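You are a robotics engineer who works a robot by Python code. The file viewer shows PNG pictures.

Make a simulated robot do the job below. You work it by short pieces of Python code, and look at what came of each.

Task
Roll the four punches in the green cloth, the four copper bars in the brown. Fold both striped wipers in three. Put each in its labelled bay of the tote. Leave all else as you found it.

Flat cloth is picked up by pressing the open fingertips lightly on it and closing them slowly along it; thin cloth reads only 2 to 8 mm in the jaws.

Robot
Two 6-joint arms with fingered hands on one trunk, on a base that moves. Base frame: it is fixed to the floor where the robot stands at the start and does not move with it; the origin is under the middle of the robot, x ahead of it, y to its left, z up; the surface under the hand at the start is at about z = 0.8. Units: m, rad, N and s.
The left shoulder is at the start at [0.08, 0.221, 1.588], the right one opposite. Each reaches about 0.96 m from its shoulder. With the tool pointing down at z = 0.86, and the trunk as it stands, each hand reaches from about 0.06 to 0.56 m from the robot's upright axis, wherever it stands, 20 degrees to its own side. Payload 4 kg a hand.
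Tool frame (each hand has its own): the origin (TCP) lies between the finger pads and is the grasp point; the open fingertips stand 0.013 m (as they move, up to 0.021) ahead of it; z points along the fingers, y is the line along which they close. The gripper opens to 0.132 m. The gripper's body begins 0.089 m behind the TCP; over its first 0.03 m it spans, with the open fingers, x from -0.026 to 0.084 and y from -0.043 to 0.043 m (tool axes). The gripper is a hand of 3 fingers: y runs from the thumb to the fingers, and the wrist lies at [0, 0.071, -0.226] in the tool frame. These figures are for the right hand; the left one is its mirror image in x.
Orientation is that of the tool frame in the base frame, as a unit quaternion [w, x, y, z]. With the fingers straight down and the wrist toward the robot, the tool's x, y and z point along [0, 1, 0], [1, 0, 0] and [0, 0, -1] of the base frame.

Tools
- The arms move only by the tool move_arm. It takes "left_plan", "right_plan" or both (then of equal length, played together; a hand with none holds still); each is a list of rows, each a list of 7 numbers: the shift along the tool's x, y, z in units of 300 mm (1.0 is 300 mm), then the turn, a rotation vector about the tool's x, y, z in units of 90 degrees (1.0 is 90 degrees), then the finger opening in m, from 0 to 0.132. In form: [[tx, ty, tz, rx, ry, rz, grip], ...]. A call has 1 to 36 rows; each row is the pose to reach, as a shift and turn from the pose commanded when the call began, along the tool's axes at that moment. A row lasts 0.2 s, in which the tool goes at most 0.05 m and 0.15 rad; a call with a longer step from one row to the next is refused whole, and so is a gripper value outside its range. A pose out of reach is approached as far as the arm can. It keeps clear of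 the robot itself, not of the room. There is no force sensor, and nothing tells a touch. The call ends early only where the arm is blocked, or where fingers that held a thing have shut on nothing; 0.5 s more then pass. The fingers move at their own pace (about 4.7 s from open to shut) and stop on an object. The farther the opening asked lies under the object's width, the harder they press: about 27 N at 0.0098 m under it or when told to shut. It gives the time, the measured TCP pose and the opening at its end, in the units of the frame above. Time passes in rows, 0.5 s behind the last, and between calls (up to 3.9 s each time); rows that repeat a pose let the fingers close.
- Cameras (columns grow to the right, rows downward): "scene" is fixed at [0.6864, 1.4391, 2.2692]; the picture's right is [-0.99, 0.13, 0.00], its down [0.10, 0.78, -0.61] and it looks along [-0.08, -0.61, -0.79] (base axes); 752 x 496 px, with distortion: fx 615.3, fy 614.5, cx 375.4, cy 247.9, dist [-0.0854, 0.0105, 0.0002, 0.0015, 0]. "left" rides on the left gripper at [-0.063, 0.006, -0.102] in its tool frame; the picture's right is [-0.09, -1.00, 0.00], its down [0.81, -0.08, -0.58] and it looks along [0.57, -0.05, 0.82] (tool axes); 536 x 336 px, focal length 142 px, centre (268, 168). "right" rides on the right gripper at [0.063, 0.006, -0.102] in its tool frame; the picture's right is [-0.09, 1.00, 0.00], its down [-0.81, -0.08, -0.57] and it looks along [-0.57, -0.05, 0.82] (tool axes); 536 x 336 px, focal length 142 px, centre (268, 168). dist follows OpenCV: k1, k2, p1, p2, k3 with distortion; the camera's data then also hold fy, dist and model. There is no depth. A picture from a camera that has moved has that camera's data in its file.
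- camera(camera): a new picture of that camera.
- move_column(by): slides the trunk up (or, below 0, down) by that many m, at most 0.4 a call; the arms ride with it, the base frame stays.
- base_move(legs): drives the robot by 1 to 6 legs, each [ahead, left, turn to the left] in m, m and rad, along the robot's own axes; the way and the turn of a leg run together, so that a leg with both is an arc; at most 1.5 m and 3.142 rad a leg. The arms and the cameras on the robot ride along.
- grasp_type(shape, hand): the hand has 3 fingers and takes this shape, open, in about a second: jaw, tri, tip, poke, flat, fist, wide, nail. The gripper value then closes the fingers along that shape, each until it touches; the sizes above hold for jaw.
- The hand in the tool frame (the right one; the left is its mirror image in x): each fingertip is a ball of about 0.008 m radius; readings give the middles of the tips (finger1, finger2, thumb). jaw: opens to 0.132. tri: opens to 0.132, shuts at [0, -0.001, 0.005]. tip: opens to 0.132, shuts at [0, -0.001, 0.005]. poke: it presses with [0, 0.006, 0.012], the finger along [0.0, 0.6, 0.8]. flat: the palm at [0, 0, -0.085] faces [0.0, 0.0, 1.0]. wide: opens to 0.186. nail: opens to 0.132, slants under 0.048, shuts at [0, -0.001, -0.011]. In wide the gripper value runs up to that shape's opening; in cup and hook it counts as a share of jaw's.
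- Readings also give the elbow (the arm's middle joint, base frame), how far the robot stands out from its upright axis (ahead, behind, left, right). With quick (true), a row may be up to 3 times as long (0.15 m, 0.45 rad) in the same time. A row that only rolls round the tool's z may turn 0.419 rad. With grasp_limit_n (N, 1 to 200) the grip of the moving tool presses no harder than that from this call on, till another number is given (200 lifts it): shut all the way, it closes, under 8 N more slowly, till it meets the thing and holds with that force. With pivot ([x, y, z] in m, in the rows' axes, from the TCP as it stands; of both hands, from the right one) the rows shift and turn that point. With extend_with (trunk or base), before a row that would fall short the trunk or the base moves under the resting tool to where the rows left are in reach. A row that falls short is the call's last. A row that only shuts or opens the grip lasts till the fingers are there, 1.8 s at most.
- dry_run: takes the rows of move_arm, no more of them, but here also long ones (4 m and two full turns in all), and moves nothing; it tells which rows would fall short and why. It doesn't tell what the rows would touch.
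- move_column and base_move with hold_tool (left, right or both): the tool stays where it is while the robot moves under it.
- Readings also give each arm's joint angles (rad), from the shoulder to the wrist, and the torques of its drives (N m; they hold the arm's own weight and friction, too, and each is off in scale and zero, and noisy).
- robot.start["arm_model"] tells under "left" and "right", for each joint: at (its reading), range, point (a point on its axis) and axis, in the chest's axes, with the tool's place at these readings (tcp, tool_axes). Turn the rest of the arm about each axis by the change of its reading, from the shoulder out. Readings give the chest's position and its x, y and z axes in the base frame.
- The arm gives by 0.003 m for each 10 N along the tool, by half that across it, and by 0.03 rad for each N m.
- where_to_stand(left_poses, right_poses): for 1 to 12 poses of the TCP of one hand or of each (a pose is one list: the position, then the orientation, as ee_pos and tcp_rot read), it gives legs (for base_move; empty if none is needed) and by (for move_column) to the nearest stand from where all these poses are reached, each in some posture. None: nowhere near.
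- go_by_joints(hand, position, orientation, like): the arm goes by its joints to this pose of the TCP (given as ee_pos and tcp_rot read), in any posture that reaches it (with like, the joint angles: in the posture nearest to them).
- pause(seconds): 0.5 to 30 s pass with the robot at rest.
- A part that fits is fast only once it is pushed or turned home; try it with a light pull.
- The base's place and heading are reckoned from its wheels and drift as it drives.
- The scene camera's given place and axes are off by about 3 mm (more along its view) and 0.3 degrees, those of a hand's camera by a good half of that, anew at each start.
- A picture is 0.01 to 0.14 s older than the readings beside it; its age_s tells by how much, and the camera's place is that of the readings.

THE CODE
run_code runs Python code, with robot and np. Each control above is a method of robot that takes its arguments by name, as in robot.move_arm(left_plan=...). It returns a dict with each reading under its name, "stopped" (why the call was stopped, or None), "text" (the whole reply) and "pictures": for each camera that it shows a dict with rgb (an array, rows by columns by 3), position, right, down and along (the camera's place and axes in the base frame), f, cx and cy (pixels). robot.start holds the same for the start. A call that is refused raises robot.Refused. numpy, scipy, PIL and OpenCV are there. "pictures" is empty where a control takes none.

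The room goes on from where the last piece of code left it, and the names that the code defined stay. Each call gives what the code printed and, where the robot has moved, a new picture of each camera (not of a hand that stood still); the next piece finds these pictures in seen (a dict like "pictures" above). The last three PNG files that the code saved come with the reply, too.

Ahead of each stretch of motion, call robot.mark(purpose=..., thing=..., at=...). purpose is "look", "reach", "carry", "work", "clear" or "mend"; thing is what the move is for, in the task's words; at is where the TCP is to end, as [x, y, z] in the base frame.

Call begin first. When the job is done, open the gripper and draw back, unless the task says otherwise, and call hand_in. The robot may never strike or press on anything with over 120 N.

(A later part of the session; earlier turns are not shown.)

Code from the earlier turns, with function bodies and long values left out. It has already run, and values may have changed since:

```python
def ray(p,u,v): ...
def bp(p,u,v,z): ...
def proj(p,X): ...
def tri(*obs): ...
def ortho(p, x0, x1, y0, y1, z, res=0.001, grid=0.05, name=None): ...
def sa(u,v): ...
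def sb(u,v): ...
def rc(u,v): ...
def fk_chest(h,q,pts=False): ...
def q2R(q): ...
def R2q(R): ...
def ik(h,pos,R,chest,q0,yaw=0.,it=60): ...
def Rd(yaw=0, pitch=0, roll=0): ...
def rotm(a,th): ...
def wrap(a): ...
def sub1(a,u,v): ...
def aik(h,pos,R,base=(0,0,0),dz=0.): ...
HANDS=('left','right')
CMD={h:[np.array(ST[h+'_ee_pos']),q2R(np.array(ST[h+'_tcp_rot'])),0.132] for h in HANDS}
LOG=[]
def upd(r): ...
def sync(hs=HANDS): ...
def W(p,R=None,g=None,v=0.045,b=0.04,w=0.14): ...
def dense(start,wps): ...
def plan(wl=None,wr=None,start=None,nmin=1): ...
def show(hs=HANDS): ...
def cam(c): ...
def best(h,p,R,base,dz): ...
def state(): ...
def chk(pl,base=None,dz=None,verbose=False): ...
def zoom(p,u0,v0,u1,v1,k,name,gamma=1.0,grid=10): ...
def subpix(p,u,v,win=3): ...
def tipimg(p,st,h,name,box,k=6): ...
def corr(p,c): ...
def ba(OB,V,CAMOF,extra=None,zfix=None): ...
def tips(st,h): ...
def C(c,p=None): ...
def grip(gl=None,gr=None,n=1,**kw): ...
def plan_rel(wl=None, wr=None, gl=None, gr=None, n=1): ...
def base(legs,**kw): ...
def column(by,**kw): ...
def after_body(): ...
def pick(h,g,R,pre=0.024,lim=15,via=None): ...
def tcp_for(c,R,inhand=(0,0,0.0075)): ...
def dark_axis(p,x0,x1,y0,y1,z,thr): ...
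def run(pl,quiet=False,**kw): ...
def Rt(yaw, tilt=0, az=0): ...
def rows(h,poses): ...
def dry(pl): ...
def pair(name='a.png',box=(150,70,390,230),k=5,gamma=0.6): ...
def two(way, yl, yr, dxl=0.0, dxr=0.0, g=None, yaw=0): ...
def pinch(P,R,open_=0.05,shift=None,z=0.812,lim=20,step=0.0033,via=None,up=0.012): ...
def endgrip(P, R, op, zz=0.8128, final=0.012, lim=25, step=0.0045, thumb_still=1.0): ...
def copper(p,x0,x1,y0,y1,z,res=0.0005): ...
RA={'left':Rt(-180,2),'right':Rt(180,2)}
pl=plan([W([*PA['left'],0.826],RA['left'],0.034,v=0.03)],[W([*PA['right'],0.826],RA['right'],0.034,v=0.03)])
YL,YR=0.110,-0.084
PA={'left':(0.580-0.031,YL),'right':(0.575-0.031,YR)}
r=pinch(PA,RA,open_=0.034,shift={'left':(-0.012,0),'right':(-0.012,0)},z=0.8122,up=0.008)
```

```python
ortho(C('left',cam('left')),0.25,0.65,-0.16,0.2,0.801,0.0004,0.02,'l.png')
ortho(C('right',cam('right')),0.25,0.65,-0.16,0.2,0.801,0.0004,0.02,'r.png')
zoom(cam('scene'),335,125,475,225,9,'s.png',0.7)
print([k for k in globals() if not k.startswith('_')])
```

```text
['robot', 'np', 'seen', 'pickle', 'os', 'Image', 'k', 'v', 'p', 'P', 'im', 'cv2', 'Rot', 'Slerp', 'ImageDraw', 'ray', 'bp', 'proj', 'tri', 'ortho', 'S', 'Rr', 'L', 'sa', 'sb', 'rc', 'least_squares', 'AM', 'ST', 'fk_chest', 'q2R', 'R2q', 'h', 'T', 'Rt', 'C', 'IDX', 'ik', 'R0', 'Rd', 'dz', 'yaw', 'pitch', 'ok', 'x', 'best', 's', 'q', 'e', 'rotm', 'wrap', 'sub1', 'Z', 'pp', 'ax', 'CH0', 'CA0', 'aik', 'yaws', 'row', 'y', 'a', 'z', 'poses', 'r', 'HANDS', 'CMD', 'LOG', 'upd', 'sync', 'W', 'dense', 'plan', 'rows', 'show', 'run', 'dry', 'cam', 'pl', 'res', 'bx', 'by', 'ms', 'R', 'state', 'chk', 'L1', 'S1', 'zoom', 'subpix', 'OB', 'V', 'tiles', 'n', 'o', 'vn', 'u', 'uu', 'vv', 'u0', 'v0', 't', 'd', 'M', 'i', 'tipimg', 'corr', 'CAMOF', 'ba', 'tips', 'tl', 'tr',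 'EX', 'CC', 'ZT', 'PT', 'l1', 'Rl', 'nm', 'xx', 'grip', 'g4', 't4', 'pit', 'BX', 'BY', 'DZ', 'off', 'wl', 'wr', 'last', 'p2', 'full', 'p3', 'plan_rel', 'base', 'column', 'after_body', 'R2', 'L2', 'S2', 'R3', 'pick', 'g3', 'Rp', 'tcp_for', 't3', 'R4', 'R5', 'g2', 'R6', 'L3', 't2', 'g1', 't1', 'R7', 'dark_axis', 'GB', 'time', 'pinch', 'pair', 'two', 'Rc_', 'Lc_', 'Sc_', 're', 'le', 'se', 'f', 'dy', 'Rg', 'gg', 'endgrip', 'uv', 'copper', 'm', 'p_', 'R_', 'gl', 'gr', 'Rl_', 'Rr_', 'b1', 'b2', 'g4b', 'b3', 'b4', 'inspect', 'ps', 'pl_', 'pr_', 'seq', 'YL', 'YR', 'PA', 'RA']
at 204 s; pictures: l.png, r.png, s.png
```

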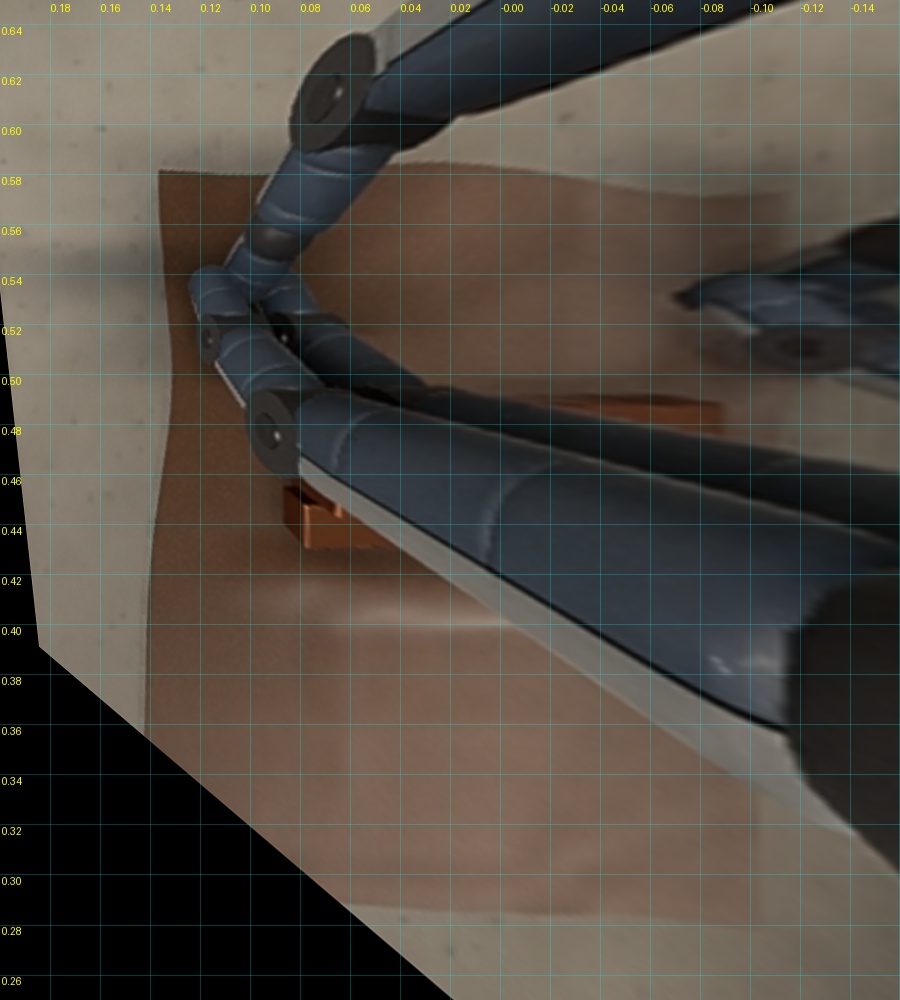

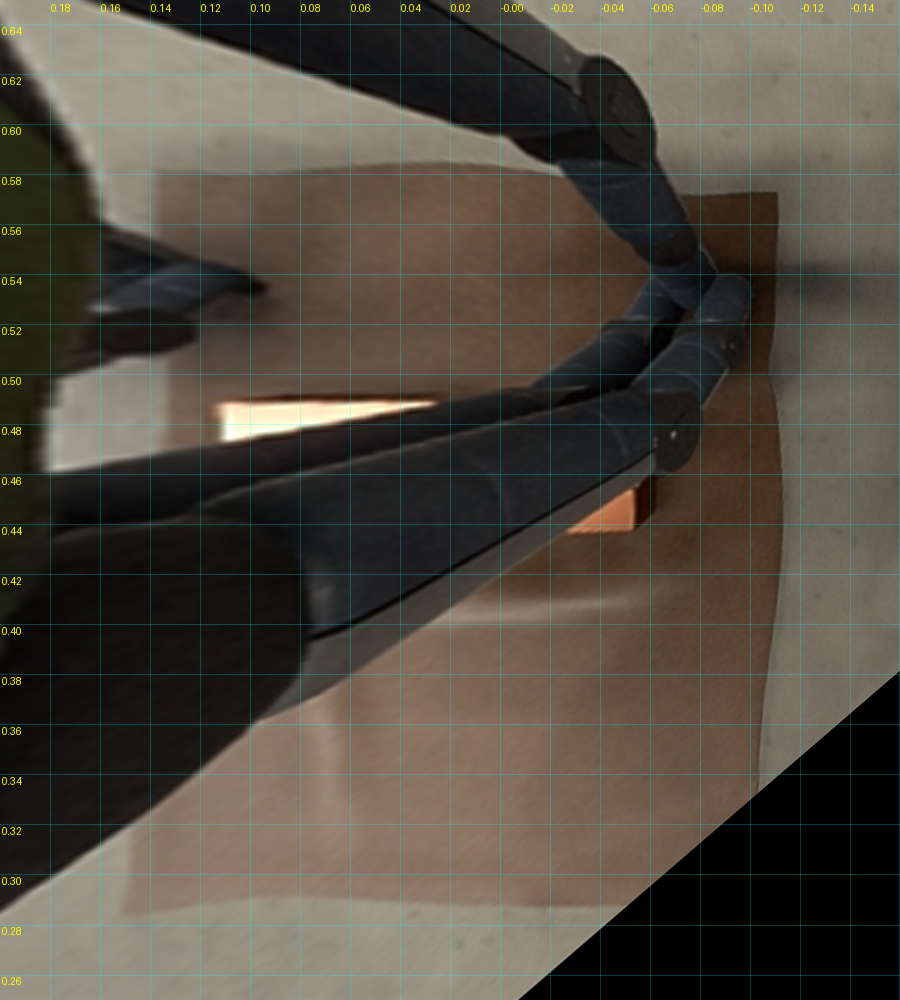

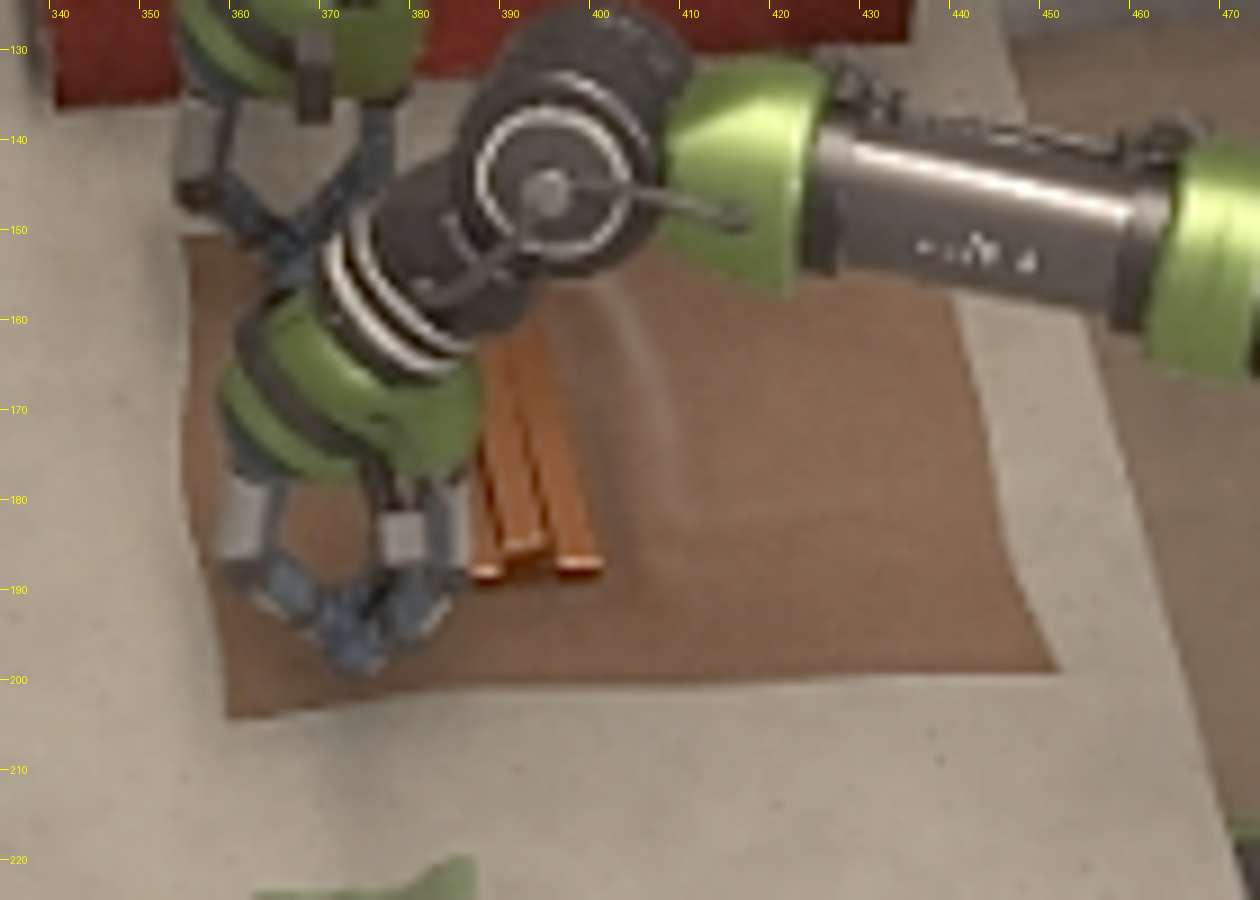

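```python
for i,e in enumerate(LOG):
    s='%2d t%6.1f '%(i,e['time_s'])
    for h in HANDS:
        p=np.array(e[h+'_ee_pos']); R=q2R(e[h+'_tcp_rot']); tp=(R@np.array(e[h+'_fingertips']).T).T+p
        tilt=np.degrees(np.arctan2(R[0,2],-R[2,2]))
        s+='| %s %.4f %.4f %.4f tilt %5.1f g %.4f fz %.4f %.4f tz %.4f fx %.3f tx %.3f '%(h[0],*p,tilt,e[h+'_grip_width'],tp[0,2],tp[1,2],tp[2,2],tp[:2,0].mean(),tp[2,0])
    if 20<=i: print(s, (e['stopped'] or '')[:20])
```

```text
0.8084 tz 0.8116 fx 0.313 tx 0.323  
29 t  96.4 | l 0.3545 0.4561 0.8728 tilt  -0.2 g 0.0000 fz 0.8693 0.8684 tz 0.8717 fx 0.351 tx 0.357 | r 0.3494 0.2661 0.8714 tilt  -0.2 g 0.0000 fz 0.8662 0.8662 tz 0.8686 fx 0.345 tx 0.353  stopped in row 5 (le
30 t 100.8 | l 0.3796 0.4431 0.8240 tilt   0.1 g 0.0495 fz 0.8188 0.8188 tz 0.8205 fx 0.347 tx 0.414 | r 0.3801 0.2598 0.8236 tilt  -0.0 g 0.0495 fz 0.8184 0.8189 tz 0.8194 fx 0.347 tx 0.415  
31 t 105.5 | l 0.3430 0.4582 0.8129 tilt  -1.1 g 0.0093 fz 0.8101 0.8101 tz 0.8126 fx 0.335 tx 0.349 | r 0.3353 0.2760 0.8132 tilt  -0.6 g 0.0066 fz 0.8100 0.8085 tz 0.8133 fx 0.329 tx 0.339  
32 t 109.5 | l 0.5359 0.4439 0.8259 tilt -12.2 g 0.0069 fz 0.8236 0.8245 tz 0.8241 fx 0.528 tx 0.541 | r 0.5298 0.2617 0.8257 tilt -11.8 g 0.0045 fz 0.8231 0.8224 tz 0.8229 fx 0.522 tx 0.533  
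33 t 110.4 | l 0.5408 0.4434 0.8188 tilt  -8.3 g 0.0069 fz 0.8159 0.8170 tz 0.8173 fx 0.533 tx 0.546 | r 0.5347 0.2616 0.8191 tilt  -7.8 g 0.0045 fz 0.8160 0.8153 tz 0.8166 fx 0.527 tx 0.538  
34 t 111.3 | l 0.5409 0.4435 0.8188 tilt  -8.3 g 0.0201 fz 0.8148 0.8154 tz 0.8105 fx 0.522 tx 0.560 | r 0.5349 0.2616 0.8192 tilt  -7.8 g 0.0231 fz 0.8174 0.8169 tz 0.8125 fx 0.515 tx 0.555  
35 t 113.1 | l 0.5307 0.4500 0.8657 tilt  -0.2 g 0.0483 fz 0.8610 0.8596 tz 0.8605 fx 0.497 tx 0.565 | r 0.5251 0.2560 0.8659 tilt   0.0 g 0.0507 fz 0.8611 0.8612 tz 0.8618 fx 0.492 tx 0.559  
36 t 116.4 | l 0.5532 0.4396 0.8160 tilt  -0.2 g 0.0024 fz 0.8105 0.8117 tz 0.8125 fx 0.546 tx 0.563 | r 0.5483 0.2594 0.8155 tilt  -0.0 g 0.0045 fz 0.8105 0.8107 tz 0.8110 fx 0.539 tx 0.559  stopped in row 13 (r
37 t 119.5 | l 0.4997 0.5505 0.8641 tilt  -0.1 g 0.0594 fz 0.8584 0.8593 tz 0.8599 fx 0.462 tx 0.538 | r 0.4653 0.3385 0.8522 tilt  -0.1 g 0.0690 fz 0.8475 0.8478 tz 0.8479 fx 0.423 tx 0.509  
38 t 122.1 | l 0.4997 0.5504 0.8640 tilt  -0.1 g 0.0594 fz 0.8583 0.8592 tz 0.8598 fx 0.462 tx 0.538 | r 0.4686 0.3388 0.8142 tilt  -0.1 g 0.0429 fz 0.8095 0.8090 tz 0.8112 fx 0.440 tx 0.498  
39 t 123.5 | l 0.4997 0.5504 0.8642 tilt  -0.1 g 0.0594 fz 0.8585 0.8594 tz 0.8600 fx 0.462 tx 0.538 | r 0.4705 0.3384 0.8327 tilt  -0.1 g 0.0267 fz 0.8292 0.8288 tz 0.8299 fx 0.452 tx 0.488  
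40 t 125.1 | l 0.4999 0.5505 0.8640 tilt  -0.1 g 0.0594 fz 0.8583 0.8592 tz 0.8598 fx 0.463 tx 0.538 | r 0.4770 0.3385 0.8579 tilt  -0.1 g 0.0081 fz 0.8552 0.8546 tz 0.8577 fx 0.471 tx 0.482  
41 t 126.7 | l 0.4994 0.5505 0.8641 tilt  -0.1 g 0.0594 fz 0.8584 0.8593 tz 0.8599 fx 0.462 tx 0.537 | r 0.4915 0.3387 0.8411 tilt  -0.1 g 0.0081 fz 0.8384 0.8378 tz 0.8409 fx 0.485 tx 0.497  
42 t 128.0 | l 0.4998 0.5504 0.8642 tilt  -0.1 g 0.0594 fz 0.8585 0.8594 tz 0.8600 fx 0.463 tx 0.538 | r 0.4915 0.3386 0.8390 tilt  -0.1 g 0.0321 fz 0.8342 0.8329 tz 0.8340 fx 0.468 tx 0.515  
43 t 130.6 | l 0.4762 0.4471 0.8573 tilt  -0.2 g 0.0594 fz 0.8517 0.8526 tz 0.8530 fx 0.438 tx 0.515 | r 0.4647 0.2582 0.8584 tilt  -0.0 g 0.0597 fz 0.8536 0.8535 tz 0.8542 fx 0.427 tx 0.503  
44 t 135.0 | l 0.4903 0.4464 0.8132 tilt   2.1 g 0.0099 fz 0.8094 0.8101 tz 0.8132 fx 0.480 tx 0.496 | r 0.4896 0.2566 0.8137 tilt   1.9 g 0.0081 fz 0.8109 0.8105 tz 0.8137 fx 0.481 tx 0.495  
45 t 136.6 | l 0.4919 0.4427 0.8428 tilt   2.0 g 0.0084 fz 0.8388 0.8386 tz 0.8431 fx 0.482 tx 0.497 | r 0.4918 0.2603 0.8433 tilt   1.8 g 0.0072 fz 0.8403 0.8402 tz 0.8433 fx 0.485 tx 0.497  
46 t 138.1 | l 0.5048 0.4427 0.8956 tilt  11.8 g 0.0084 fz 0.8900 0.8899 tz 0.8968 fx 0.496 tx 0.510 | r 0.5045 0.2604 0.8964 tilt  11.8 g 0.0069 fz 0.8923 0.8920 tz 0.8972 fx 0.498 tx 0.509  
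47 t 141.4 | l 0.4652 0.4430 0.9171 tilt  53.9 g 0.0081 fz 0.9081 0.9076 tz 0.9203 fx 0.463 tx 0.469 | r 0.4647 0.2610 0.9177 tilt  54.0 g 0.0069 fz 0.9103 0.9100 tz 0.9216 fx 0.463 tx 0.468  
48 t 147.7 | l 0.5617 0.4428 0.8288 tilt  55.0 g 0.0081 fz 0.8198 0.8202 tz 0.8321 fx 0.559 tx 0.566 | r 0.5616 0.2600 0.8300 tilt  54.9 g 0.0069 fz 0.8225 0.8224 tz 0.8340 fx 0.560 tx 0.565  
49 t 149.4 | l 0.5243 0.4448 0.8255 tilt  54.9 g 0.0078 fz 0.8165 0.8169 tz 0.8288 fx 0.522 tx 0.528 | r 0.5241 0.2584 0.8263 tilt  54.8 g 0.0066 fz 0.8188 0.8187 tz 0.8303 fx 0.522 tx 0.527  
50 t 152.7 | l 0.4852 0.4492 0.8745 tilt  25.1 g 0.0285 fz 0.8587 0.8597 tz 0.8814 fx 0.467 tx 0.508 | r 0.4847 0.2539 0.8756 tilt  24.9 g 0.0303 fz 0.8618 0.8610 tz 0.8827 fx 0.466 tx 0.509  
51 t 154.5 | l 0.6697 0.4609 0.8670 tilt   4.8 g 0.0252 fz 0.8600 0.8597 tz 0.8655 fx 0.649 tx 0.692 | r 0.4549 0.3262 0.8720 tilt  -0.1 g 0.0288 fz 0.8667 0.8674 tz 0.8681 fx 0.433 tx 0.477  
52 t 156.6 | l 0.8516 0.4908 0.8663 tilt   4.8 g 0.0252 fz 0.8593 0.8590 tz 0.8648 fx 0.831 tx 0.874 | r 0.6368 0.3573 0.8715 tilt  -0.1 g 0.0288 fz 0.8662 0.8669 tz 0.8676 fx 0.615 tx 0.659  
53 t 159.4 | l 0.8934 0.4937 0.8137 tilt   2.0 g 0.0171 fz 0.8084 0.8088 tz 0.8122 fx 0.879 tx 0.907 | r 0.6388 0.3610 0.8127 tilt  -0.8 g 0.0189 fz 0.8085 0.8093 tz 0.8112 fx 0.625 tx 0.651  
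54 t 163.2 | l 0.4739 0.3471 0.8723 tilt   0.2 g 0.0168 fz 0.8675 0.8678 tz 0.8704 fx 0.460 tx 0.487 | r 0.5644 0.1642 0.9057 tilt  -0.1 g 0.0186 fz 0.9014 0.9021 tz 0.9044 fx 0.552 tx 0.576  
55 t 165.6 | l 0.4804 0.0138 0.8723 tilt   0.1 g 0.0153 fz 0.8681 0.8687 tz 0.8693 fx 0.468 tx 0.494 | r 0.5718 -0.1681 0.9063 tilt   0.0 g 0.0177 fz 0.9020 0.9026 tz 0.9050 fx 0.559 tx 0.584  
56 t 166.9 | l 0.4824 0.0099 0.8153 tilt   1.0 g 0.0153 fz 0.8110 0.8115 tz 0.8125 fx 0.470 tx 0.496 | r 0.5719 -0.1704 0.9055 tilt  -0.0 g 0.0177 fz 0.9012 0.9019 tz 0.9042 fx 0.559 tx 0.584  
57 t 168.3 | l 0.4826 0.0101 0.8152 tilt   0.9 g 0.0243 fz 0.8100 0.8102 tz 0.8117 fx 0.463 tx 0.503 | r 0.5718 -0.1704 0.9056 tilt  -0.0 g 0.0177 fz 0.9013 0.9020 tz 0.9043 fx 0.559 tx 0.584  
58 t 172.1 | l 0.7757 0.4512 0.8633 tilt   0.0 g 0.0270 fz 0.8582 0.8584 tz 0.8587 fx 0.775 tx 0.777 | r 0.4616 0.0104 0.8410 tilt  20.0 g 0.0177 fz 0.8323 0.8331 tz 0.8441 fx 0.450 tx 0.474  
59 t 174.9 | l 0.7785 0.4496 0.8138 tilt   0.1 g 0.0144 fz 0.8086 0.8094 tz 0.8098 fx 0.778 tx 0.780 | r 0.4627 0.0121 0.8192 tilt  20.0 g 0.0216 fz 0.8099 0.8099 tz 0.8232 fx 0.449 tx 0.478  
60 t 179.0 | l 0.5602 0.2987 0.8908 tilt   8.2 g 0.0141 fz 0.8833 0.8847 tz 0.8899 fx 0.548 tx 0.574 | r 0.8332 0.1130 0.8598 tilt  -0.0 g 0.0264 fz 0.8555 0.8545 tz 0.8553 fx 0.813 tx 0.854  
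61 t 181.7 | l 0.5599 0.2986 0.8904 tilt   8.2 g 0.0138 fz 0.8838 0.8843 tz 0.8899 fx 0.549 tx 0.575 | r 0.8347 0.1135 0.8138 tilt  -0.7 g 0.0132 fz 0.8086 0.8091 tz 0.8102 fx 0.821 tx 0.849  
62 t 186.2 | l 0.5596 0.2978 0.8907 tilt   8.1 g 0.0138 fz 0.8841 0.8845 tz 0.8902 fx 0.549 tx 0.575 | r 0.4466 0.0118 0.8352 tilt  19.8 g 0.0132 fz 0.8257 0.8259 tz 0.8365 fx 0.436 tx 0.460  
63 t 188.3 | l 0.5596 0.2979 0.8907 tilt   8.1 g 0.0138 fz 0.8841 0.8845 tz 0.8902 fx 0.549 tx 0.575 | r 0.4468 0.0118 0.8193 tilt  20.0 g 0.0234 fz 0.8087 0.8089 tz 0.8232 fx 0.431 tx 0.466  
64 t 192.1 | l 0.4666 0.0111 0.8374 tilt   0.9 g 0.0138 fz 0.8325 0.8324 tz 0.8349 fx 0.455 tx 0.482 | r 0.5399 -0.1271 0.8844 tilt   2.1 g 0.0318 fz 0.8778 0.8776 tz 0.8821 fx 0.516 tx 0.566  
65 t 192.8 | l 0.4668 0.0118 0.8270 tilt   1.1 g 0.0138 fz 0.8221 0.8220 tz 0.8246 fx 0.455 tx 0.482 | r 0.5397 -0.1270 0.8845 tilt   2.1 g 0.0318 fz 0.8779 0.8777 tz 0.8822 fx 0.515 tx 0.565  
66 t 195.7 | l 0.5348 0.1107 0.8704 tilt   2.0 g 0.0324 fz 0.8649 0.8643 tz 0.8675 fx 0.510 tx 0.561 | r 0.5397 -0.1269 0.8845 tilt   2.1 g 0.0318 fz 0.8779 0.8777 tz 0.8822 fx 0.515 tx 0.565  
67 t 198.6 | l 0.5344 0.1110 0.8702 tilt   2.1 g 0.0324 fz 0.8647 0.8640 tz 0.8674 fx 0.510 tx 0.560 | r 0.5405 -0.1255 0.8847 tilt   2.1 g 0.0318 fz 0.8781 0.8779 tz 0.8824 fx 0.516 tx 0.566  
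68 t 200.5 | l 0.5485 0.1064 0.8263 tilt   1.9 g 0.0324 fz 0.8208 0.8203 tz 0.8233 fx 0.524 tx 0.575 | r 0.5426 -0.0812 0.8260 tilt   2.0 g 0.0318 fz 0.8195 0.8190 tz 0.8237 fx 0.518 tx 0.569  
69 t 203.8 | l 0.5374 0.1087 0.8158 tilt   2.1 g 0.0000 fz 0.8094 0.8086 tz 0.8112 fx 0.534 tx 0.543 | r 0.5326 -0.0839 0.8154 tilt   2.3 g 0.0000 fz 0.8088 0.8095 tz 0.8108 fx 0.530 tx 0.538
at 204 s; pictures: none, as the robot has not moved
```

```python
for i,e in enumerate(LOG):
    s='%2d t%6.1f '%(i,e['time_s'])
    for h in HANDS:
        p=np.array(e[h+'_ee_pos']); R=q2R(e[h+'_tcp_rot']); tp=(R@np.array(e[h+'_fingertips']).T).T+p
        tilt=np.degrees(np.arctan2(R[0,2],-R[2,2]))
        s+='| %s %.4f %.4f %.4f tilt %5.1f g %.4f fz %.4f %.4f tz %.4f fx %.3f tx %.3f '%(h[0],*p,tilt,e[h+'_grip_width'],tp[0,2],tp[1,2],tp[2,2],tp[:2,0].mean(),tp[2,0])
    if 18<=i<=29: print(s, (e['stopped'] or '')[:20])
```

```text
18 t  69.0 | l 0.5116 0.6141 0.9307 tilt  -0.1 g 0.0387 fz 0.9250 0.9254 tz 0.9263 fx 0.498 tx 0.526 | r 0.4613 0.3405 0.8308 tilt  17.0 g 0.0132 fz 0.8290 0.8291 tz 0.8239 fx 0.474 tx 0.449  
19 t  69.7 | l 0.5117 0.6142 0.9307 tilt  -0.1 g 0.0387 fz 0.9250 0.9254 tz 0.9263 fx 0.498 tx 0.526 | r 0.4623 0.3413 0.8292 tilt  17.0 g 0.0132 fz 0.8274 0.8275 tz 0.8223 fx 0.475 tx 0.450  
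20 t  70.8 | l 0.5115 0.6141 0.9307 tilt  -0.1 g 0.0387 fz 0.9250 0.9254 tz 0.9263 fx 0.498 tx 0.526 | r 0.4618 0.3412 0.8293 tilt  17.0 g 0.0201 fz 0.8297 0.8291 tz 0.8212 fx 0.480 tx 0.447  
21 t  76.9 | l 0.7315 0.2656 0.8697 tilt   0.1 g 0.0312 fz 0.8640 0.8647 tz 0.8655 fx 0.708 tx 0.757 | r 0.7276 0.0790 0.8699 tilt   0.1 g 0.0309 fz 0.8653 0.8651 tz 0.8662 fx 0.703 tx 0.752  
22 t  79.2 | l 0.5454 0.4482 0.8701 tilt   0.2 g 0.0312 fz 0.8643 0.8651 tz 0.8660 fx 0.522 tx 0.571 | r 0.5417 0.2613 0.8701 tilt   0.2 g 0.0309 fz 0.8655 0.8653 tz 0.8665 fx 0.517 tx 0.566  
23 t  82.8 | l 0.5398 0.4481 0.8132 tilt  -2.2 g 0.0057 fz 0.8108 0.8108 tz 0.8141 fx 0.535 tx 0.542 | r 0.5342 0.2590 0.8130 tilt  -1.9 g 0.0030 fz 0.8106 0.8105 tz 0.8141 fx 0.531 tx 0.536  
24 t  84.6 | l 0.4956 0.4484 0.8657 tilt  14.8 g 0.0054 fz 0.8615 0.8623 tz 0.8671 fx 0.491 tx 0.497 | r 0.4908 0.2597 0.8649 tilt  14.8 g 0.0000 fz 0.8613 0.8616 tz 0.8648 fx 0.489 tx 0.491  
25 t  87.7 | l 0.4375 0.4490 0.8259 tilt  37.9 g 0.0048 fz 0.8204 0.8216 tz 0.8277 fx 0.436 tx 0.438 | r 0.4325 0.2593 0.8256 tilt  37.9 g 0.0000 fz 0.8222 0.8224 tz 0.8257 fx 0.433 tx 0.433  
26 t  89.3 | l 0.4377 0.4489 0.8257 tilt  37.9 g 0.0165 fz 0.8118 0.8123 tz 0.8329 fx 0.428 tx 0.453 | r 0.4323 0.2592 0.8255 tilt  37.9 g 0.0156 fz 0.8112 0.8117 tz 0.8326 fx 0.422 tx 0.448  
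27 t  91.7 | l 0.3130 0.4554 0.8552 tilt   2.1 g 0.0312 fz 0.8486 0.8485 tz 0.8524 fx 0.289 tx 0.339 | r 0.3102 0.2680 0.8543 tilt   1.9 g 0.0306 fz 0.8483 0.8488 tz 0.8518 fx 0.287 tx 0.335  
28 t  95.0 | l 0.3224 0.4574 0.8138 tilt  -1.1 g 0.0036 fz 0.8105 0.8109 tz 0.8160 fx 0.318 tx 0.323 | r 0.3177 0.2683 0.8152 tilt  -0.8 g 0.0000 fz 0.8092 0.8084 tz 0.8116 fx 0.313 tx 0.323  
29 t  96.4 | l 0.3545 0.4561 0.8728 tilt  -0.2 g 0.0000 fz 0.8693 0.8684 tz 0.8717 fx 0.351 tx 0.357 | r 0.3494 0.2661 0.8714 tilt  -0.2 g 0.0000 fz 0.8662 0.8662 tz 0.8686 fx 0.345 tx 0.353  stopped in row 5 (le
at 204 s; pictures: none, as the robot has not moved
```

```python
PA={'left':(0.581-0.0315,YL),'right':(0.5725-0.0315,YR)}
RA={'left':Rt(-180,-2.5),'right':Rt(180,-2.5)}
robot.mark(purpose='mend',thing='far edge of brown cloth',at=[0.537,YL,0.812])
via={h:[W(CMD[h][0]+[0.001,0,0.011],None,0.008,v=0.02,b=0.005)] for h in HANDS}
r=pinch(PA,RA,open_=0.035,shift={'left':(-0.012,0),'right':(-0.012,0)},z=0.8125,up=0.011,via=via)
pair('a.png')
```

```text
rows 18
left pos [0.5372, 0.1094, 0.8134] err mm [-0.3 -0.6  0.9] rot err [-0.1 -0.2  0.2] grip 0.0036 q [-0.368, -0.108, 0.0, 1.705, -0.267, -0.99, -2.693] tips [[-0.0118, 0.0031, 0.0032], [0.0122, 0.0037, 0.0029], [-0.0005, -0.0027, -0.0001]] tq [0.24, 5.67, -0.84, 6.07, -0.21, 0.2, 0.06]
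right pos [0.5299, -0.0841, 0.8155] err mm [ 0.9 -0.1  3. ] rot err [-0.2 -0.4  0. ] grip 0.0 q [-0.386, -0.126, 0.0, 1.728, -0.281, -0.995, -2.676] tips [[0.0125, 0.0055, 0.0055], [-0.0121, 0.0042, 0.0067], [0.0002, -0.0055, 0.0048]] tq [1.33, 4.17, -3.16, 4.14, -0.34, -0.12, -0.18]
t 208.4 base [0.0755, 0.0145, -0.0] chest [0.0784, 0.0111, 1.4476] stopped None
at 208 s; pictures: scene, right, left, a.png
```

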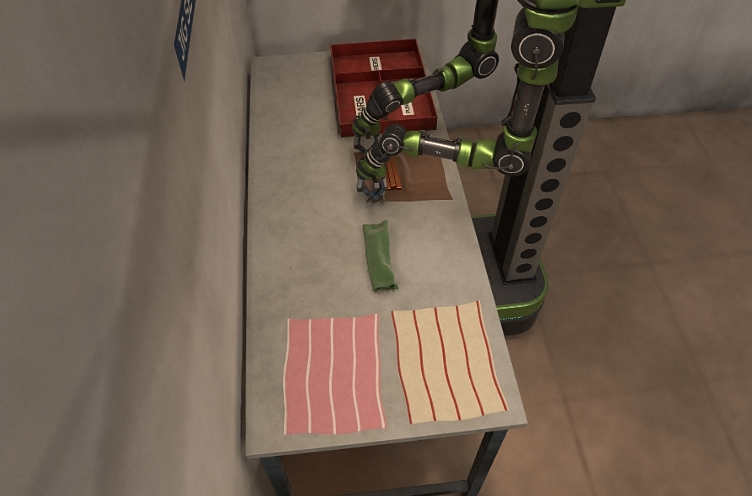

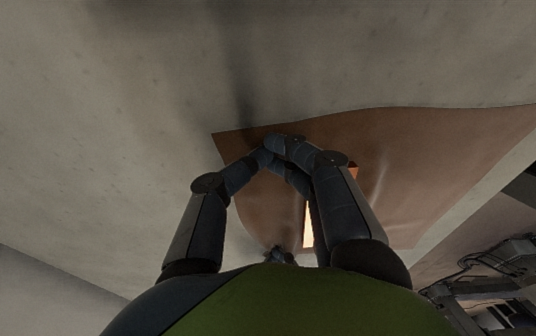

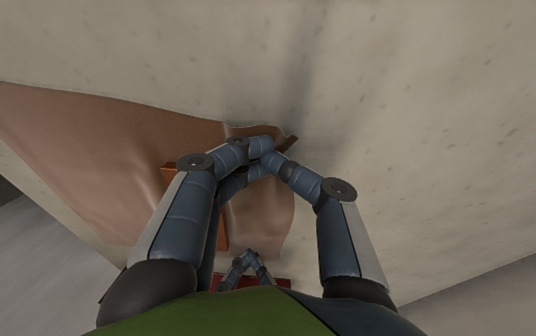

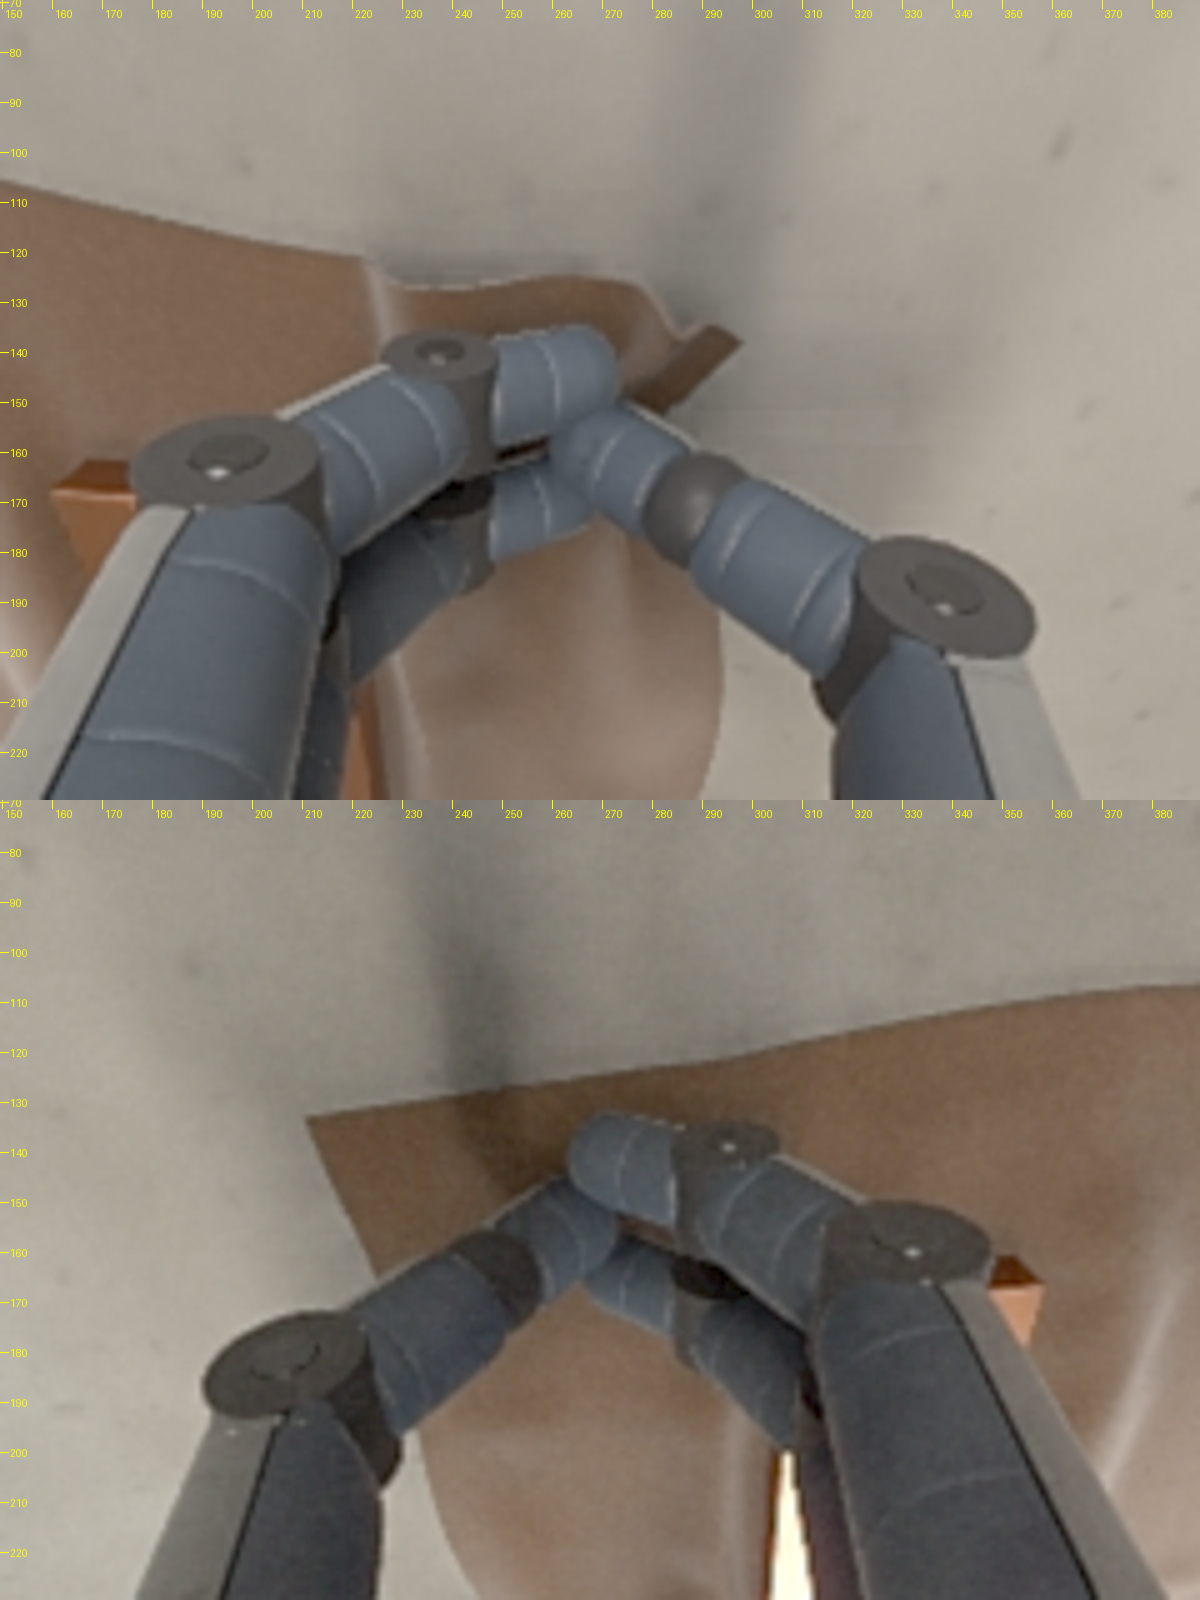

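```python
ortho(C('left',cam('left')),0.25,0.65,-0.16,0.2,0.801,0.0004,0.02,'l.png')
ortho(C('right',cam('right')),0.25,0.65,-0.16,0.2,0.801,0.0004,0.02,'r.png')
zoom(cam('scene'),335,125,475,225,9,'s.png',0.7)
```

```text
at 208 s; pictures: l.png, r.png, s.png
```

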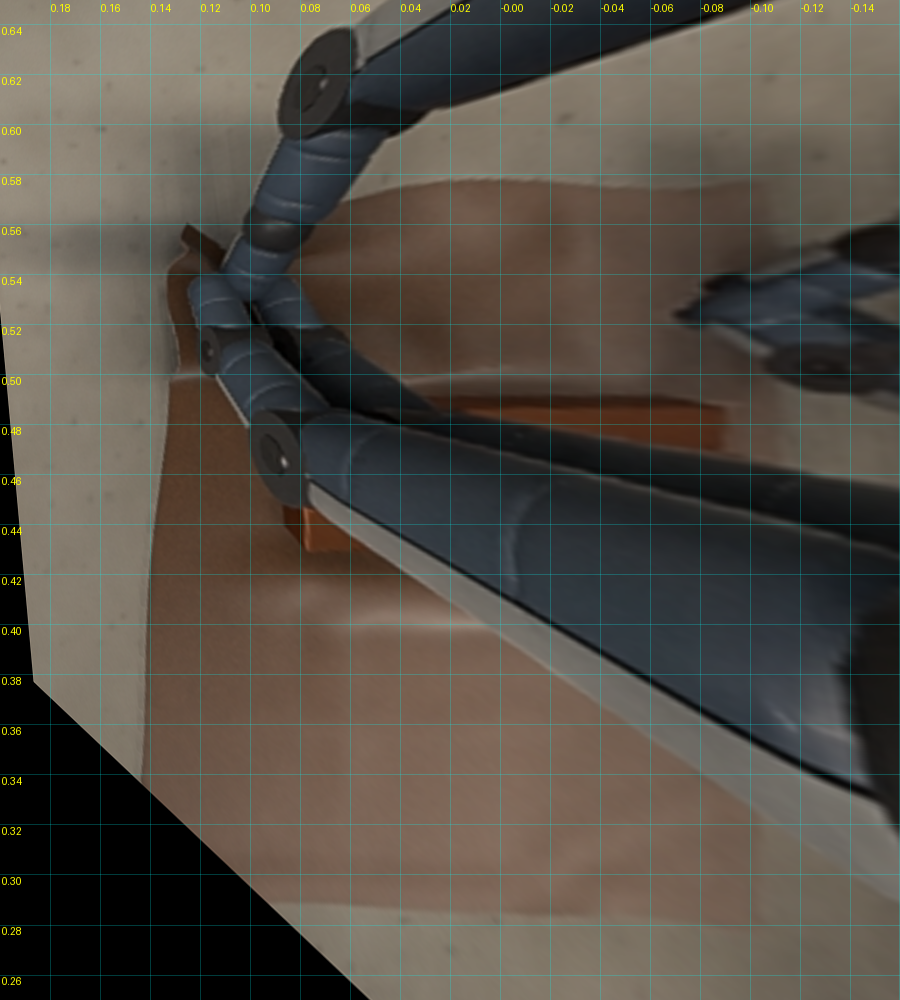

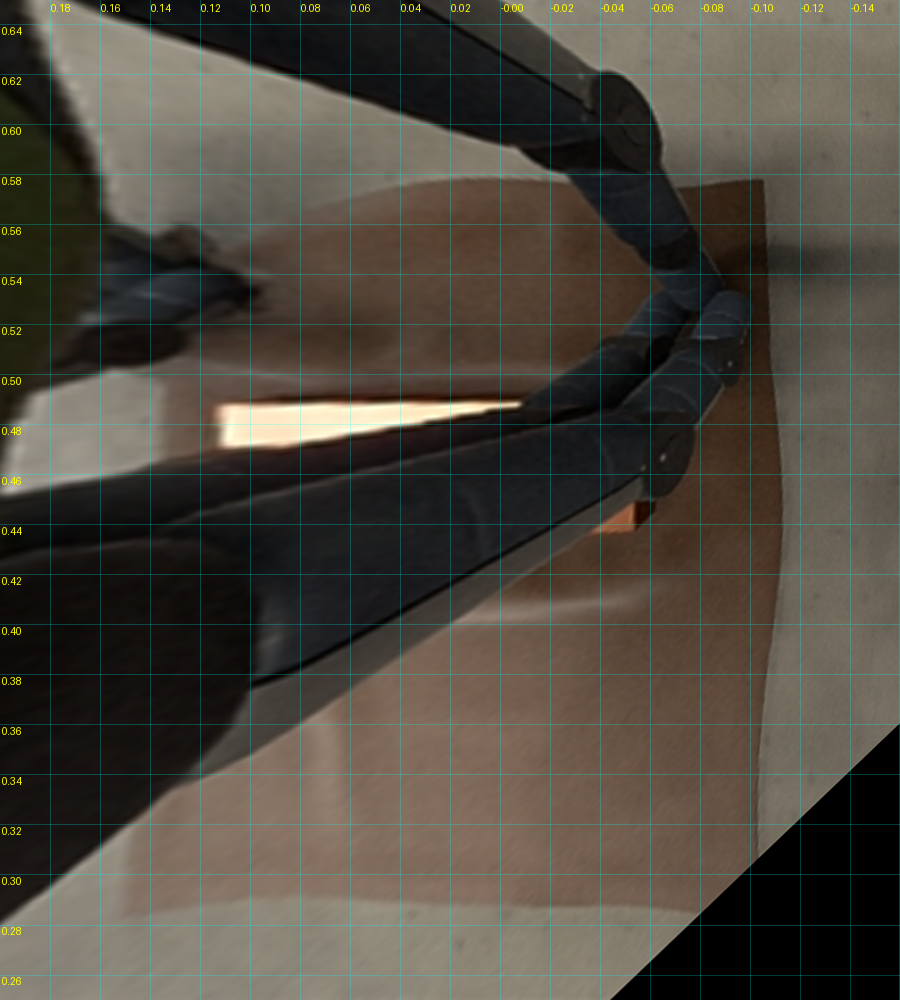

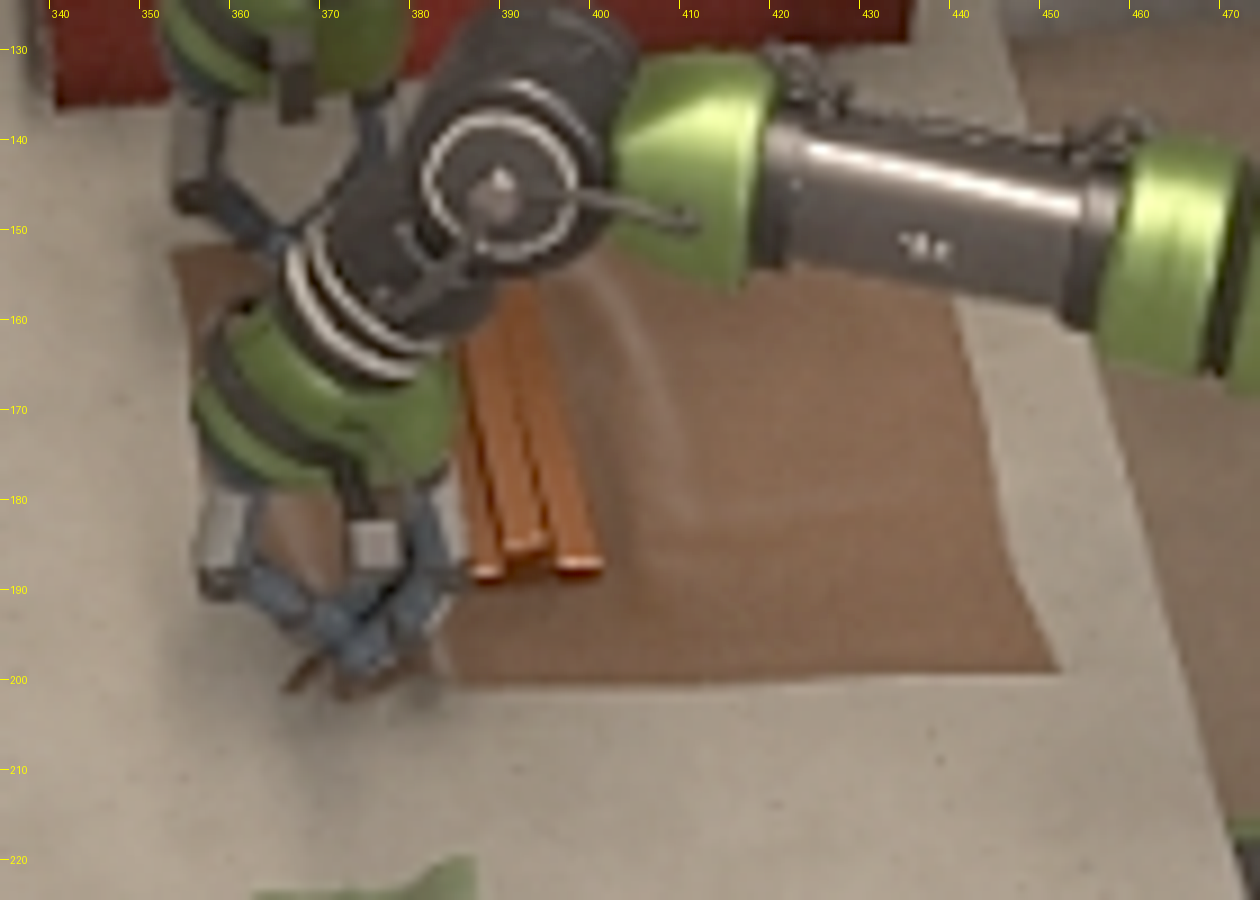

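```python
op=0.046
PA1={'right':(0.5755-0.007-(0.0092+0.49*op),-0.083)}
RA1={'right':Rt(180,-2.8)}
robot.mark(purpose='mend',thing='far edge of brown cloth',at=[0.525,-0.083,0.812])
via={'right':[W(CMD['right'][0]+[0.001,0,0.012],None,0.008,v=0.02,b=0.005)]}
print(PA1)
r=pinch(PA1,RA1,open_=op,shift={'right':(-0.012,0)},z=0.812,up=0.012,via=via)
pair('a.png')
```

```text
{'right': (0.53676, -0.083)}
rows 23
right pos [0.5251, -0.0828, 0.8125] err mm [0.3 0.2 0.5] rot err [ 0. -0.  0.] grip 0.0063 q [-0.391, -0.129, 0.0, 1.726, -0.279, -1.002, -2.67] tips [[0.0115, 0.0072, 0.003], [-0.0119, 0.0059, 0.0038], [0.0001, -0.0052, 0.0004]] tq [1.28, 5.71, -2.8, 5.78, -0.6, 0.08, -0.18]
t 214.6 base [0.0755, 0.0145, -0.0] chest [0.0787, 0.011, 1.4475] stopped None
at 215 s; pictures: scene, right, a.png
```

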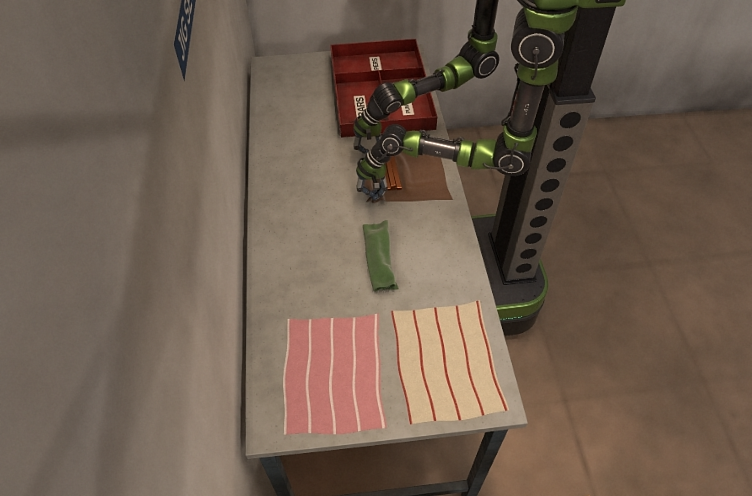

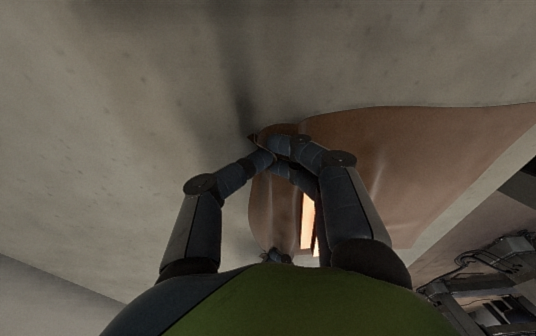

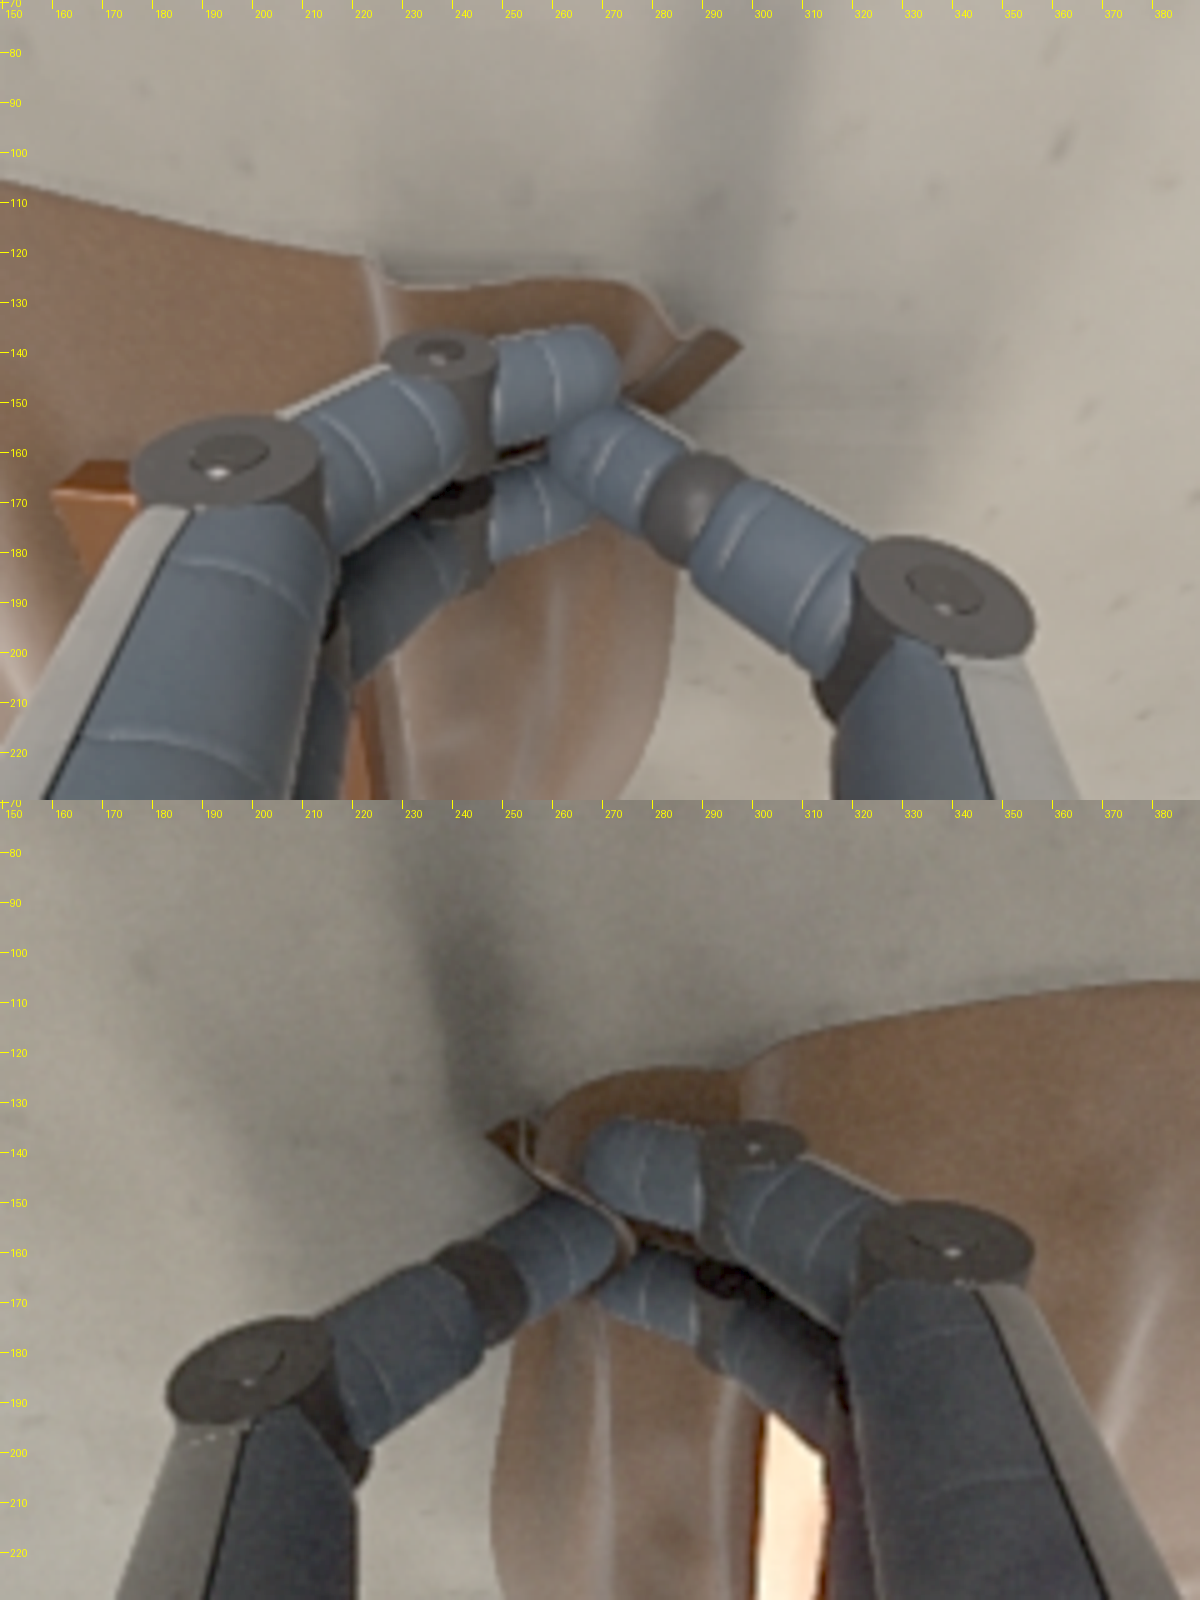

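```python
robot.mark(purpose='work',thing='roll bars in brown cloth: first flap',at=[0.485,0.108,0.855])
wl=[W([0.527,0.109,0.838],Rt(-180,3),0,v=0.016,b=0.02),W([0.488,0.107,0.854],Rt(-180,17),0,v=0.016)]
wr=[W([0.518,-0.082,0.835],Rt(180,3),0,v=0.016,b=0.02),W([0.486,-0.081,0.849],Rt(180,17),0,v=0.016)]
pl=plan(wl,wr); chk(pl)
if dry(pl): run(pl)
pair('a.png')
zoom(cam('scene'),335,125,475,225,9,'s.png',0.7)
```

```text
left N 6 min margin 0.34 at 0 max joint step 0.12 end q [-0.58 -0.39  0.    1.96 -0.7  -0.8  -2.27]
right N 6 min margin 0.34 at 0 max joint step 0.12 end q [-0.57 -0.4   0.    1.95 -0.7  -0.77 -2.26]
dry 6 ['every row is in reach']
rows 6
left pos [0.4876, 0.1055, 0.8552] err mm [-0.4 -1.5  1.2] rot err [-0.2  0.2 -0.1] grip 0.0 q [-0.569, -0.393, 0.0, 1.97, -0.682, -0.791, -2.285] tips [[-0.0114, 0.0032, 0.0029], [0.0122, 0.0028, 0.0027], [-0.0006, -0.0009, -0.0001]] tq [0.0, 1.95, -0.57, 6.38, -0.41, 0.4, 0.06]
right pos [0.486, -0.0807, 0.8494] err mm [0.  0.3 0.4] rot err [ 0.  -0.1 -0.2] grip 0.0063 q [-0.588, -0.393, 0.0, 1.951, -0.721, -0.791, -2.239] tips [[0.0115, 0.0072, 0.003], [-0.0119, 0.0059, 0.0038], [0.0001, -0.0052, 0.0004]] tq [1.94, 2.58, -3.03, 6.82, -0.86, 0.27, -0.21]
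t 216.5 base [0.0755, 0.0145, -0.0] chest [0.0782, 0.011, 1.4475] stopped None
at 217 s; pictures: scene, right, left, a.png, s.png
```

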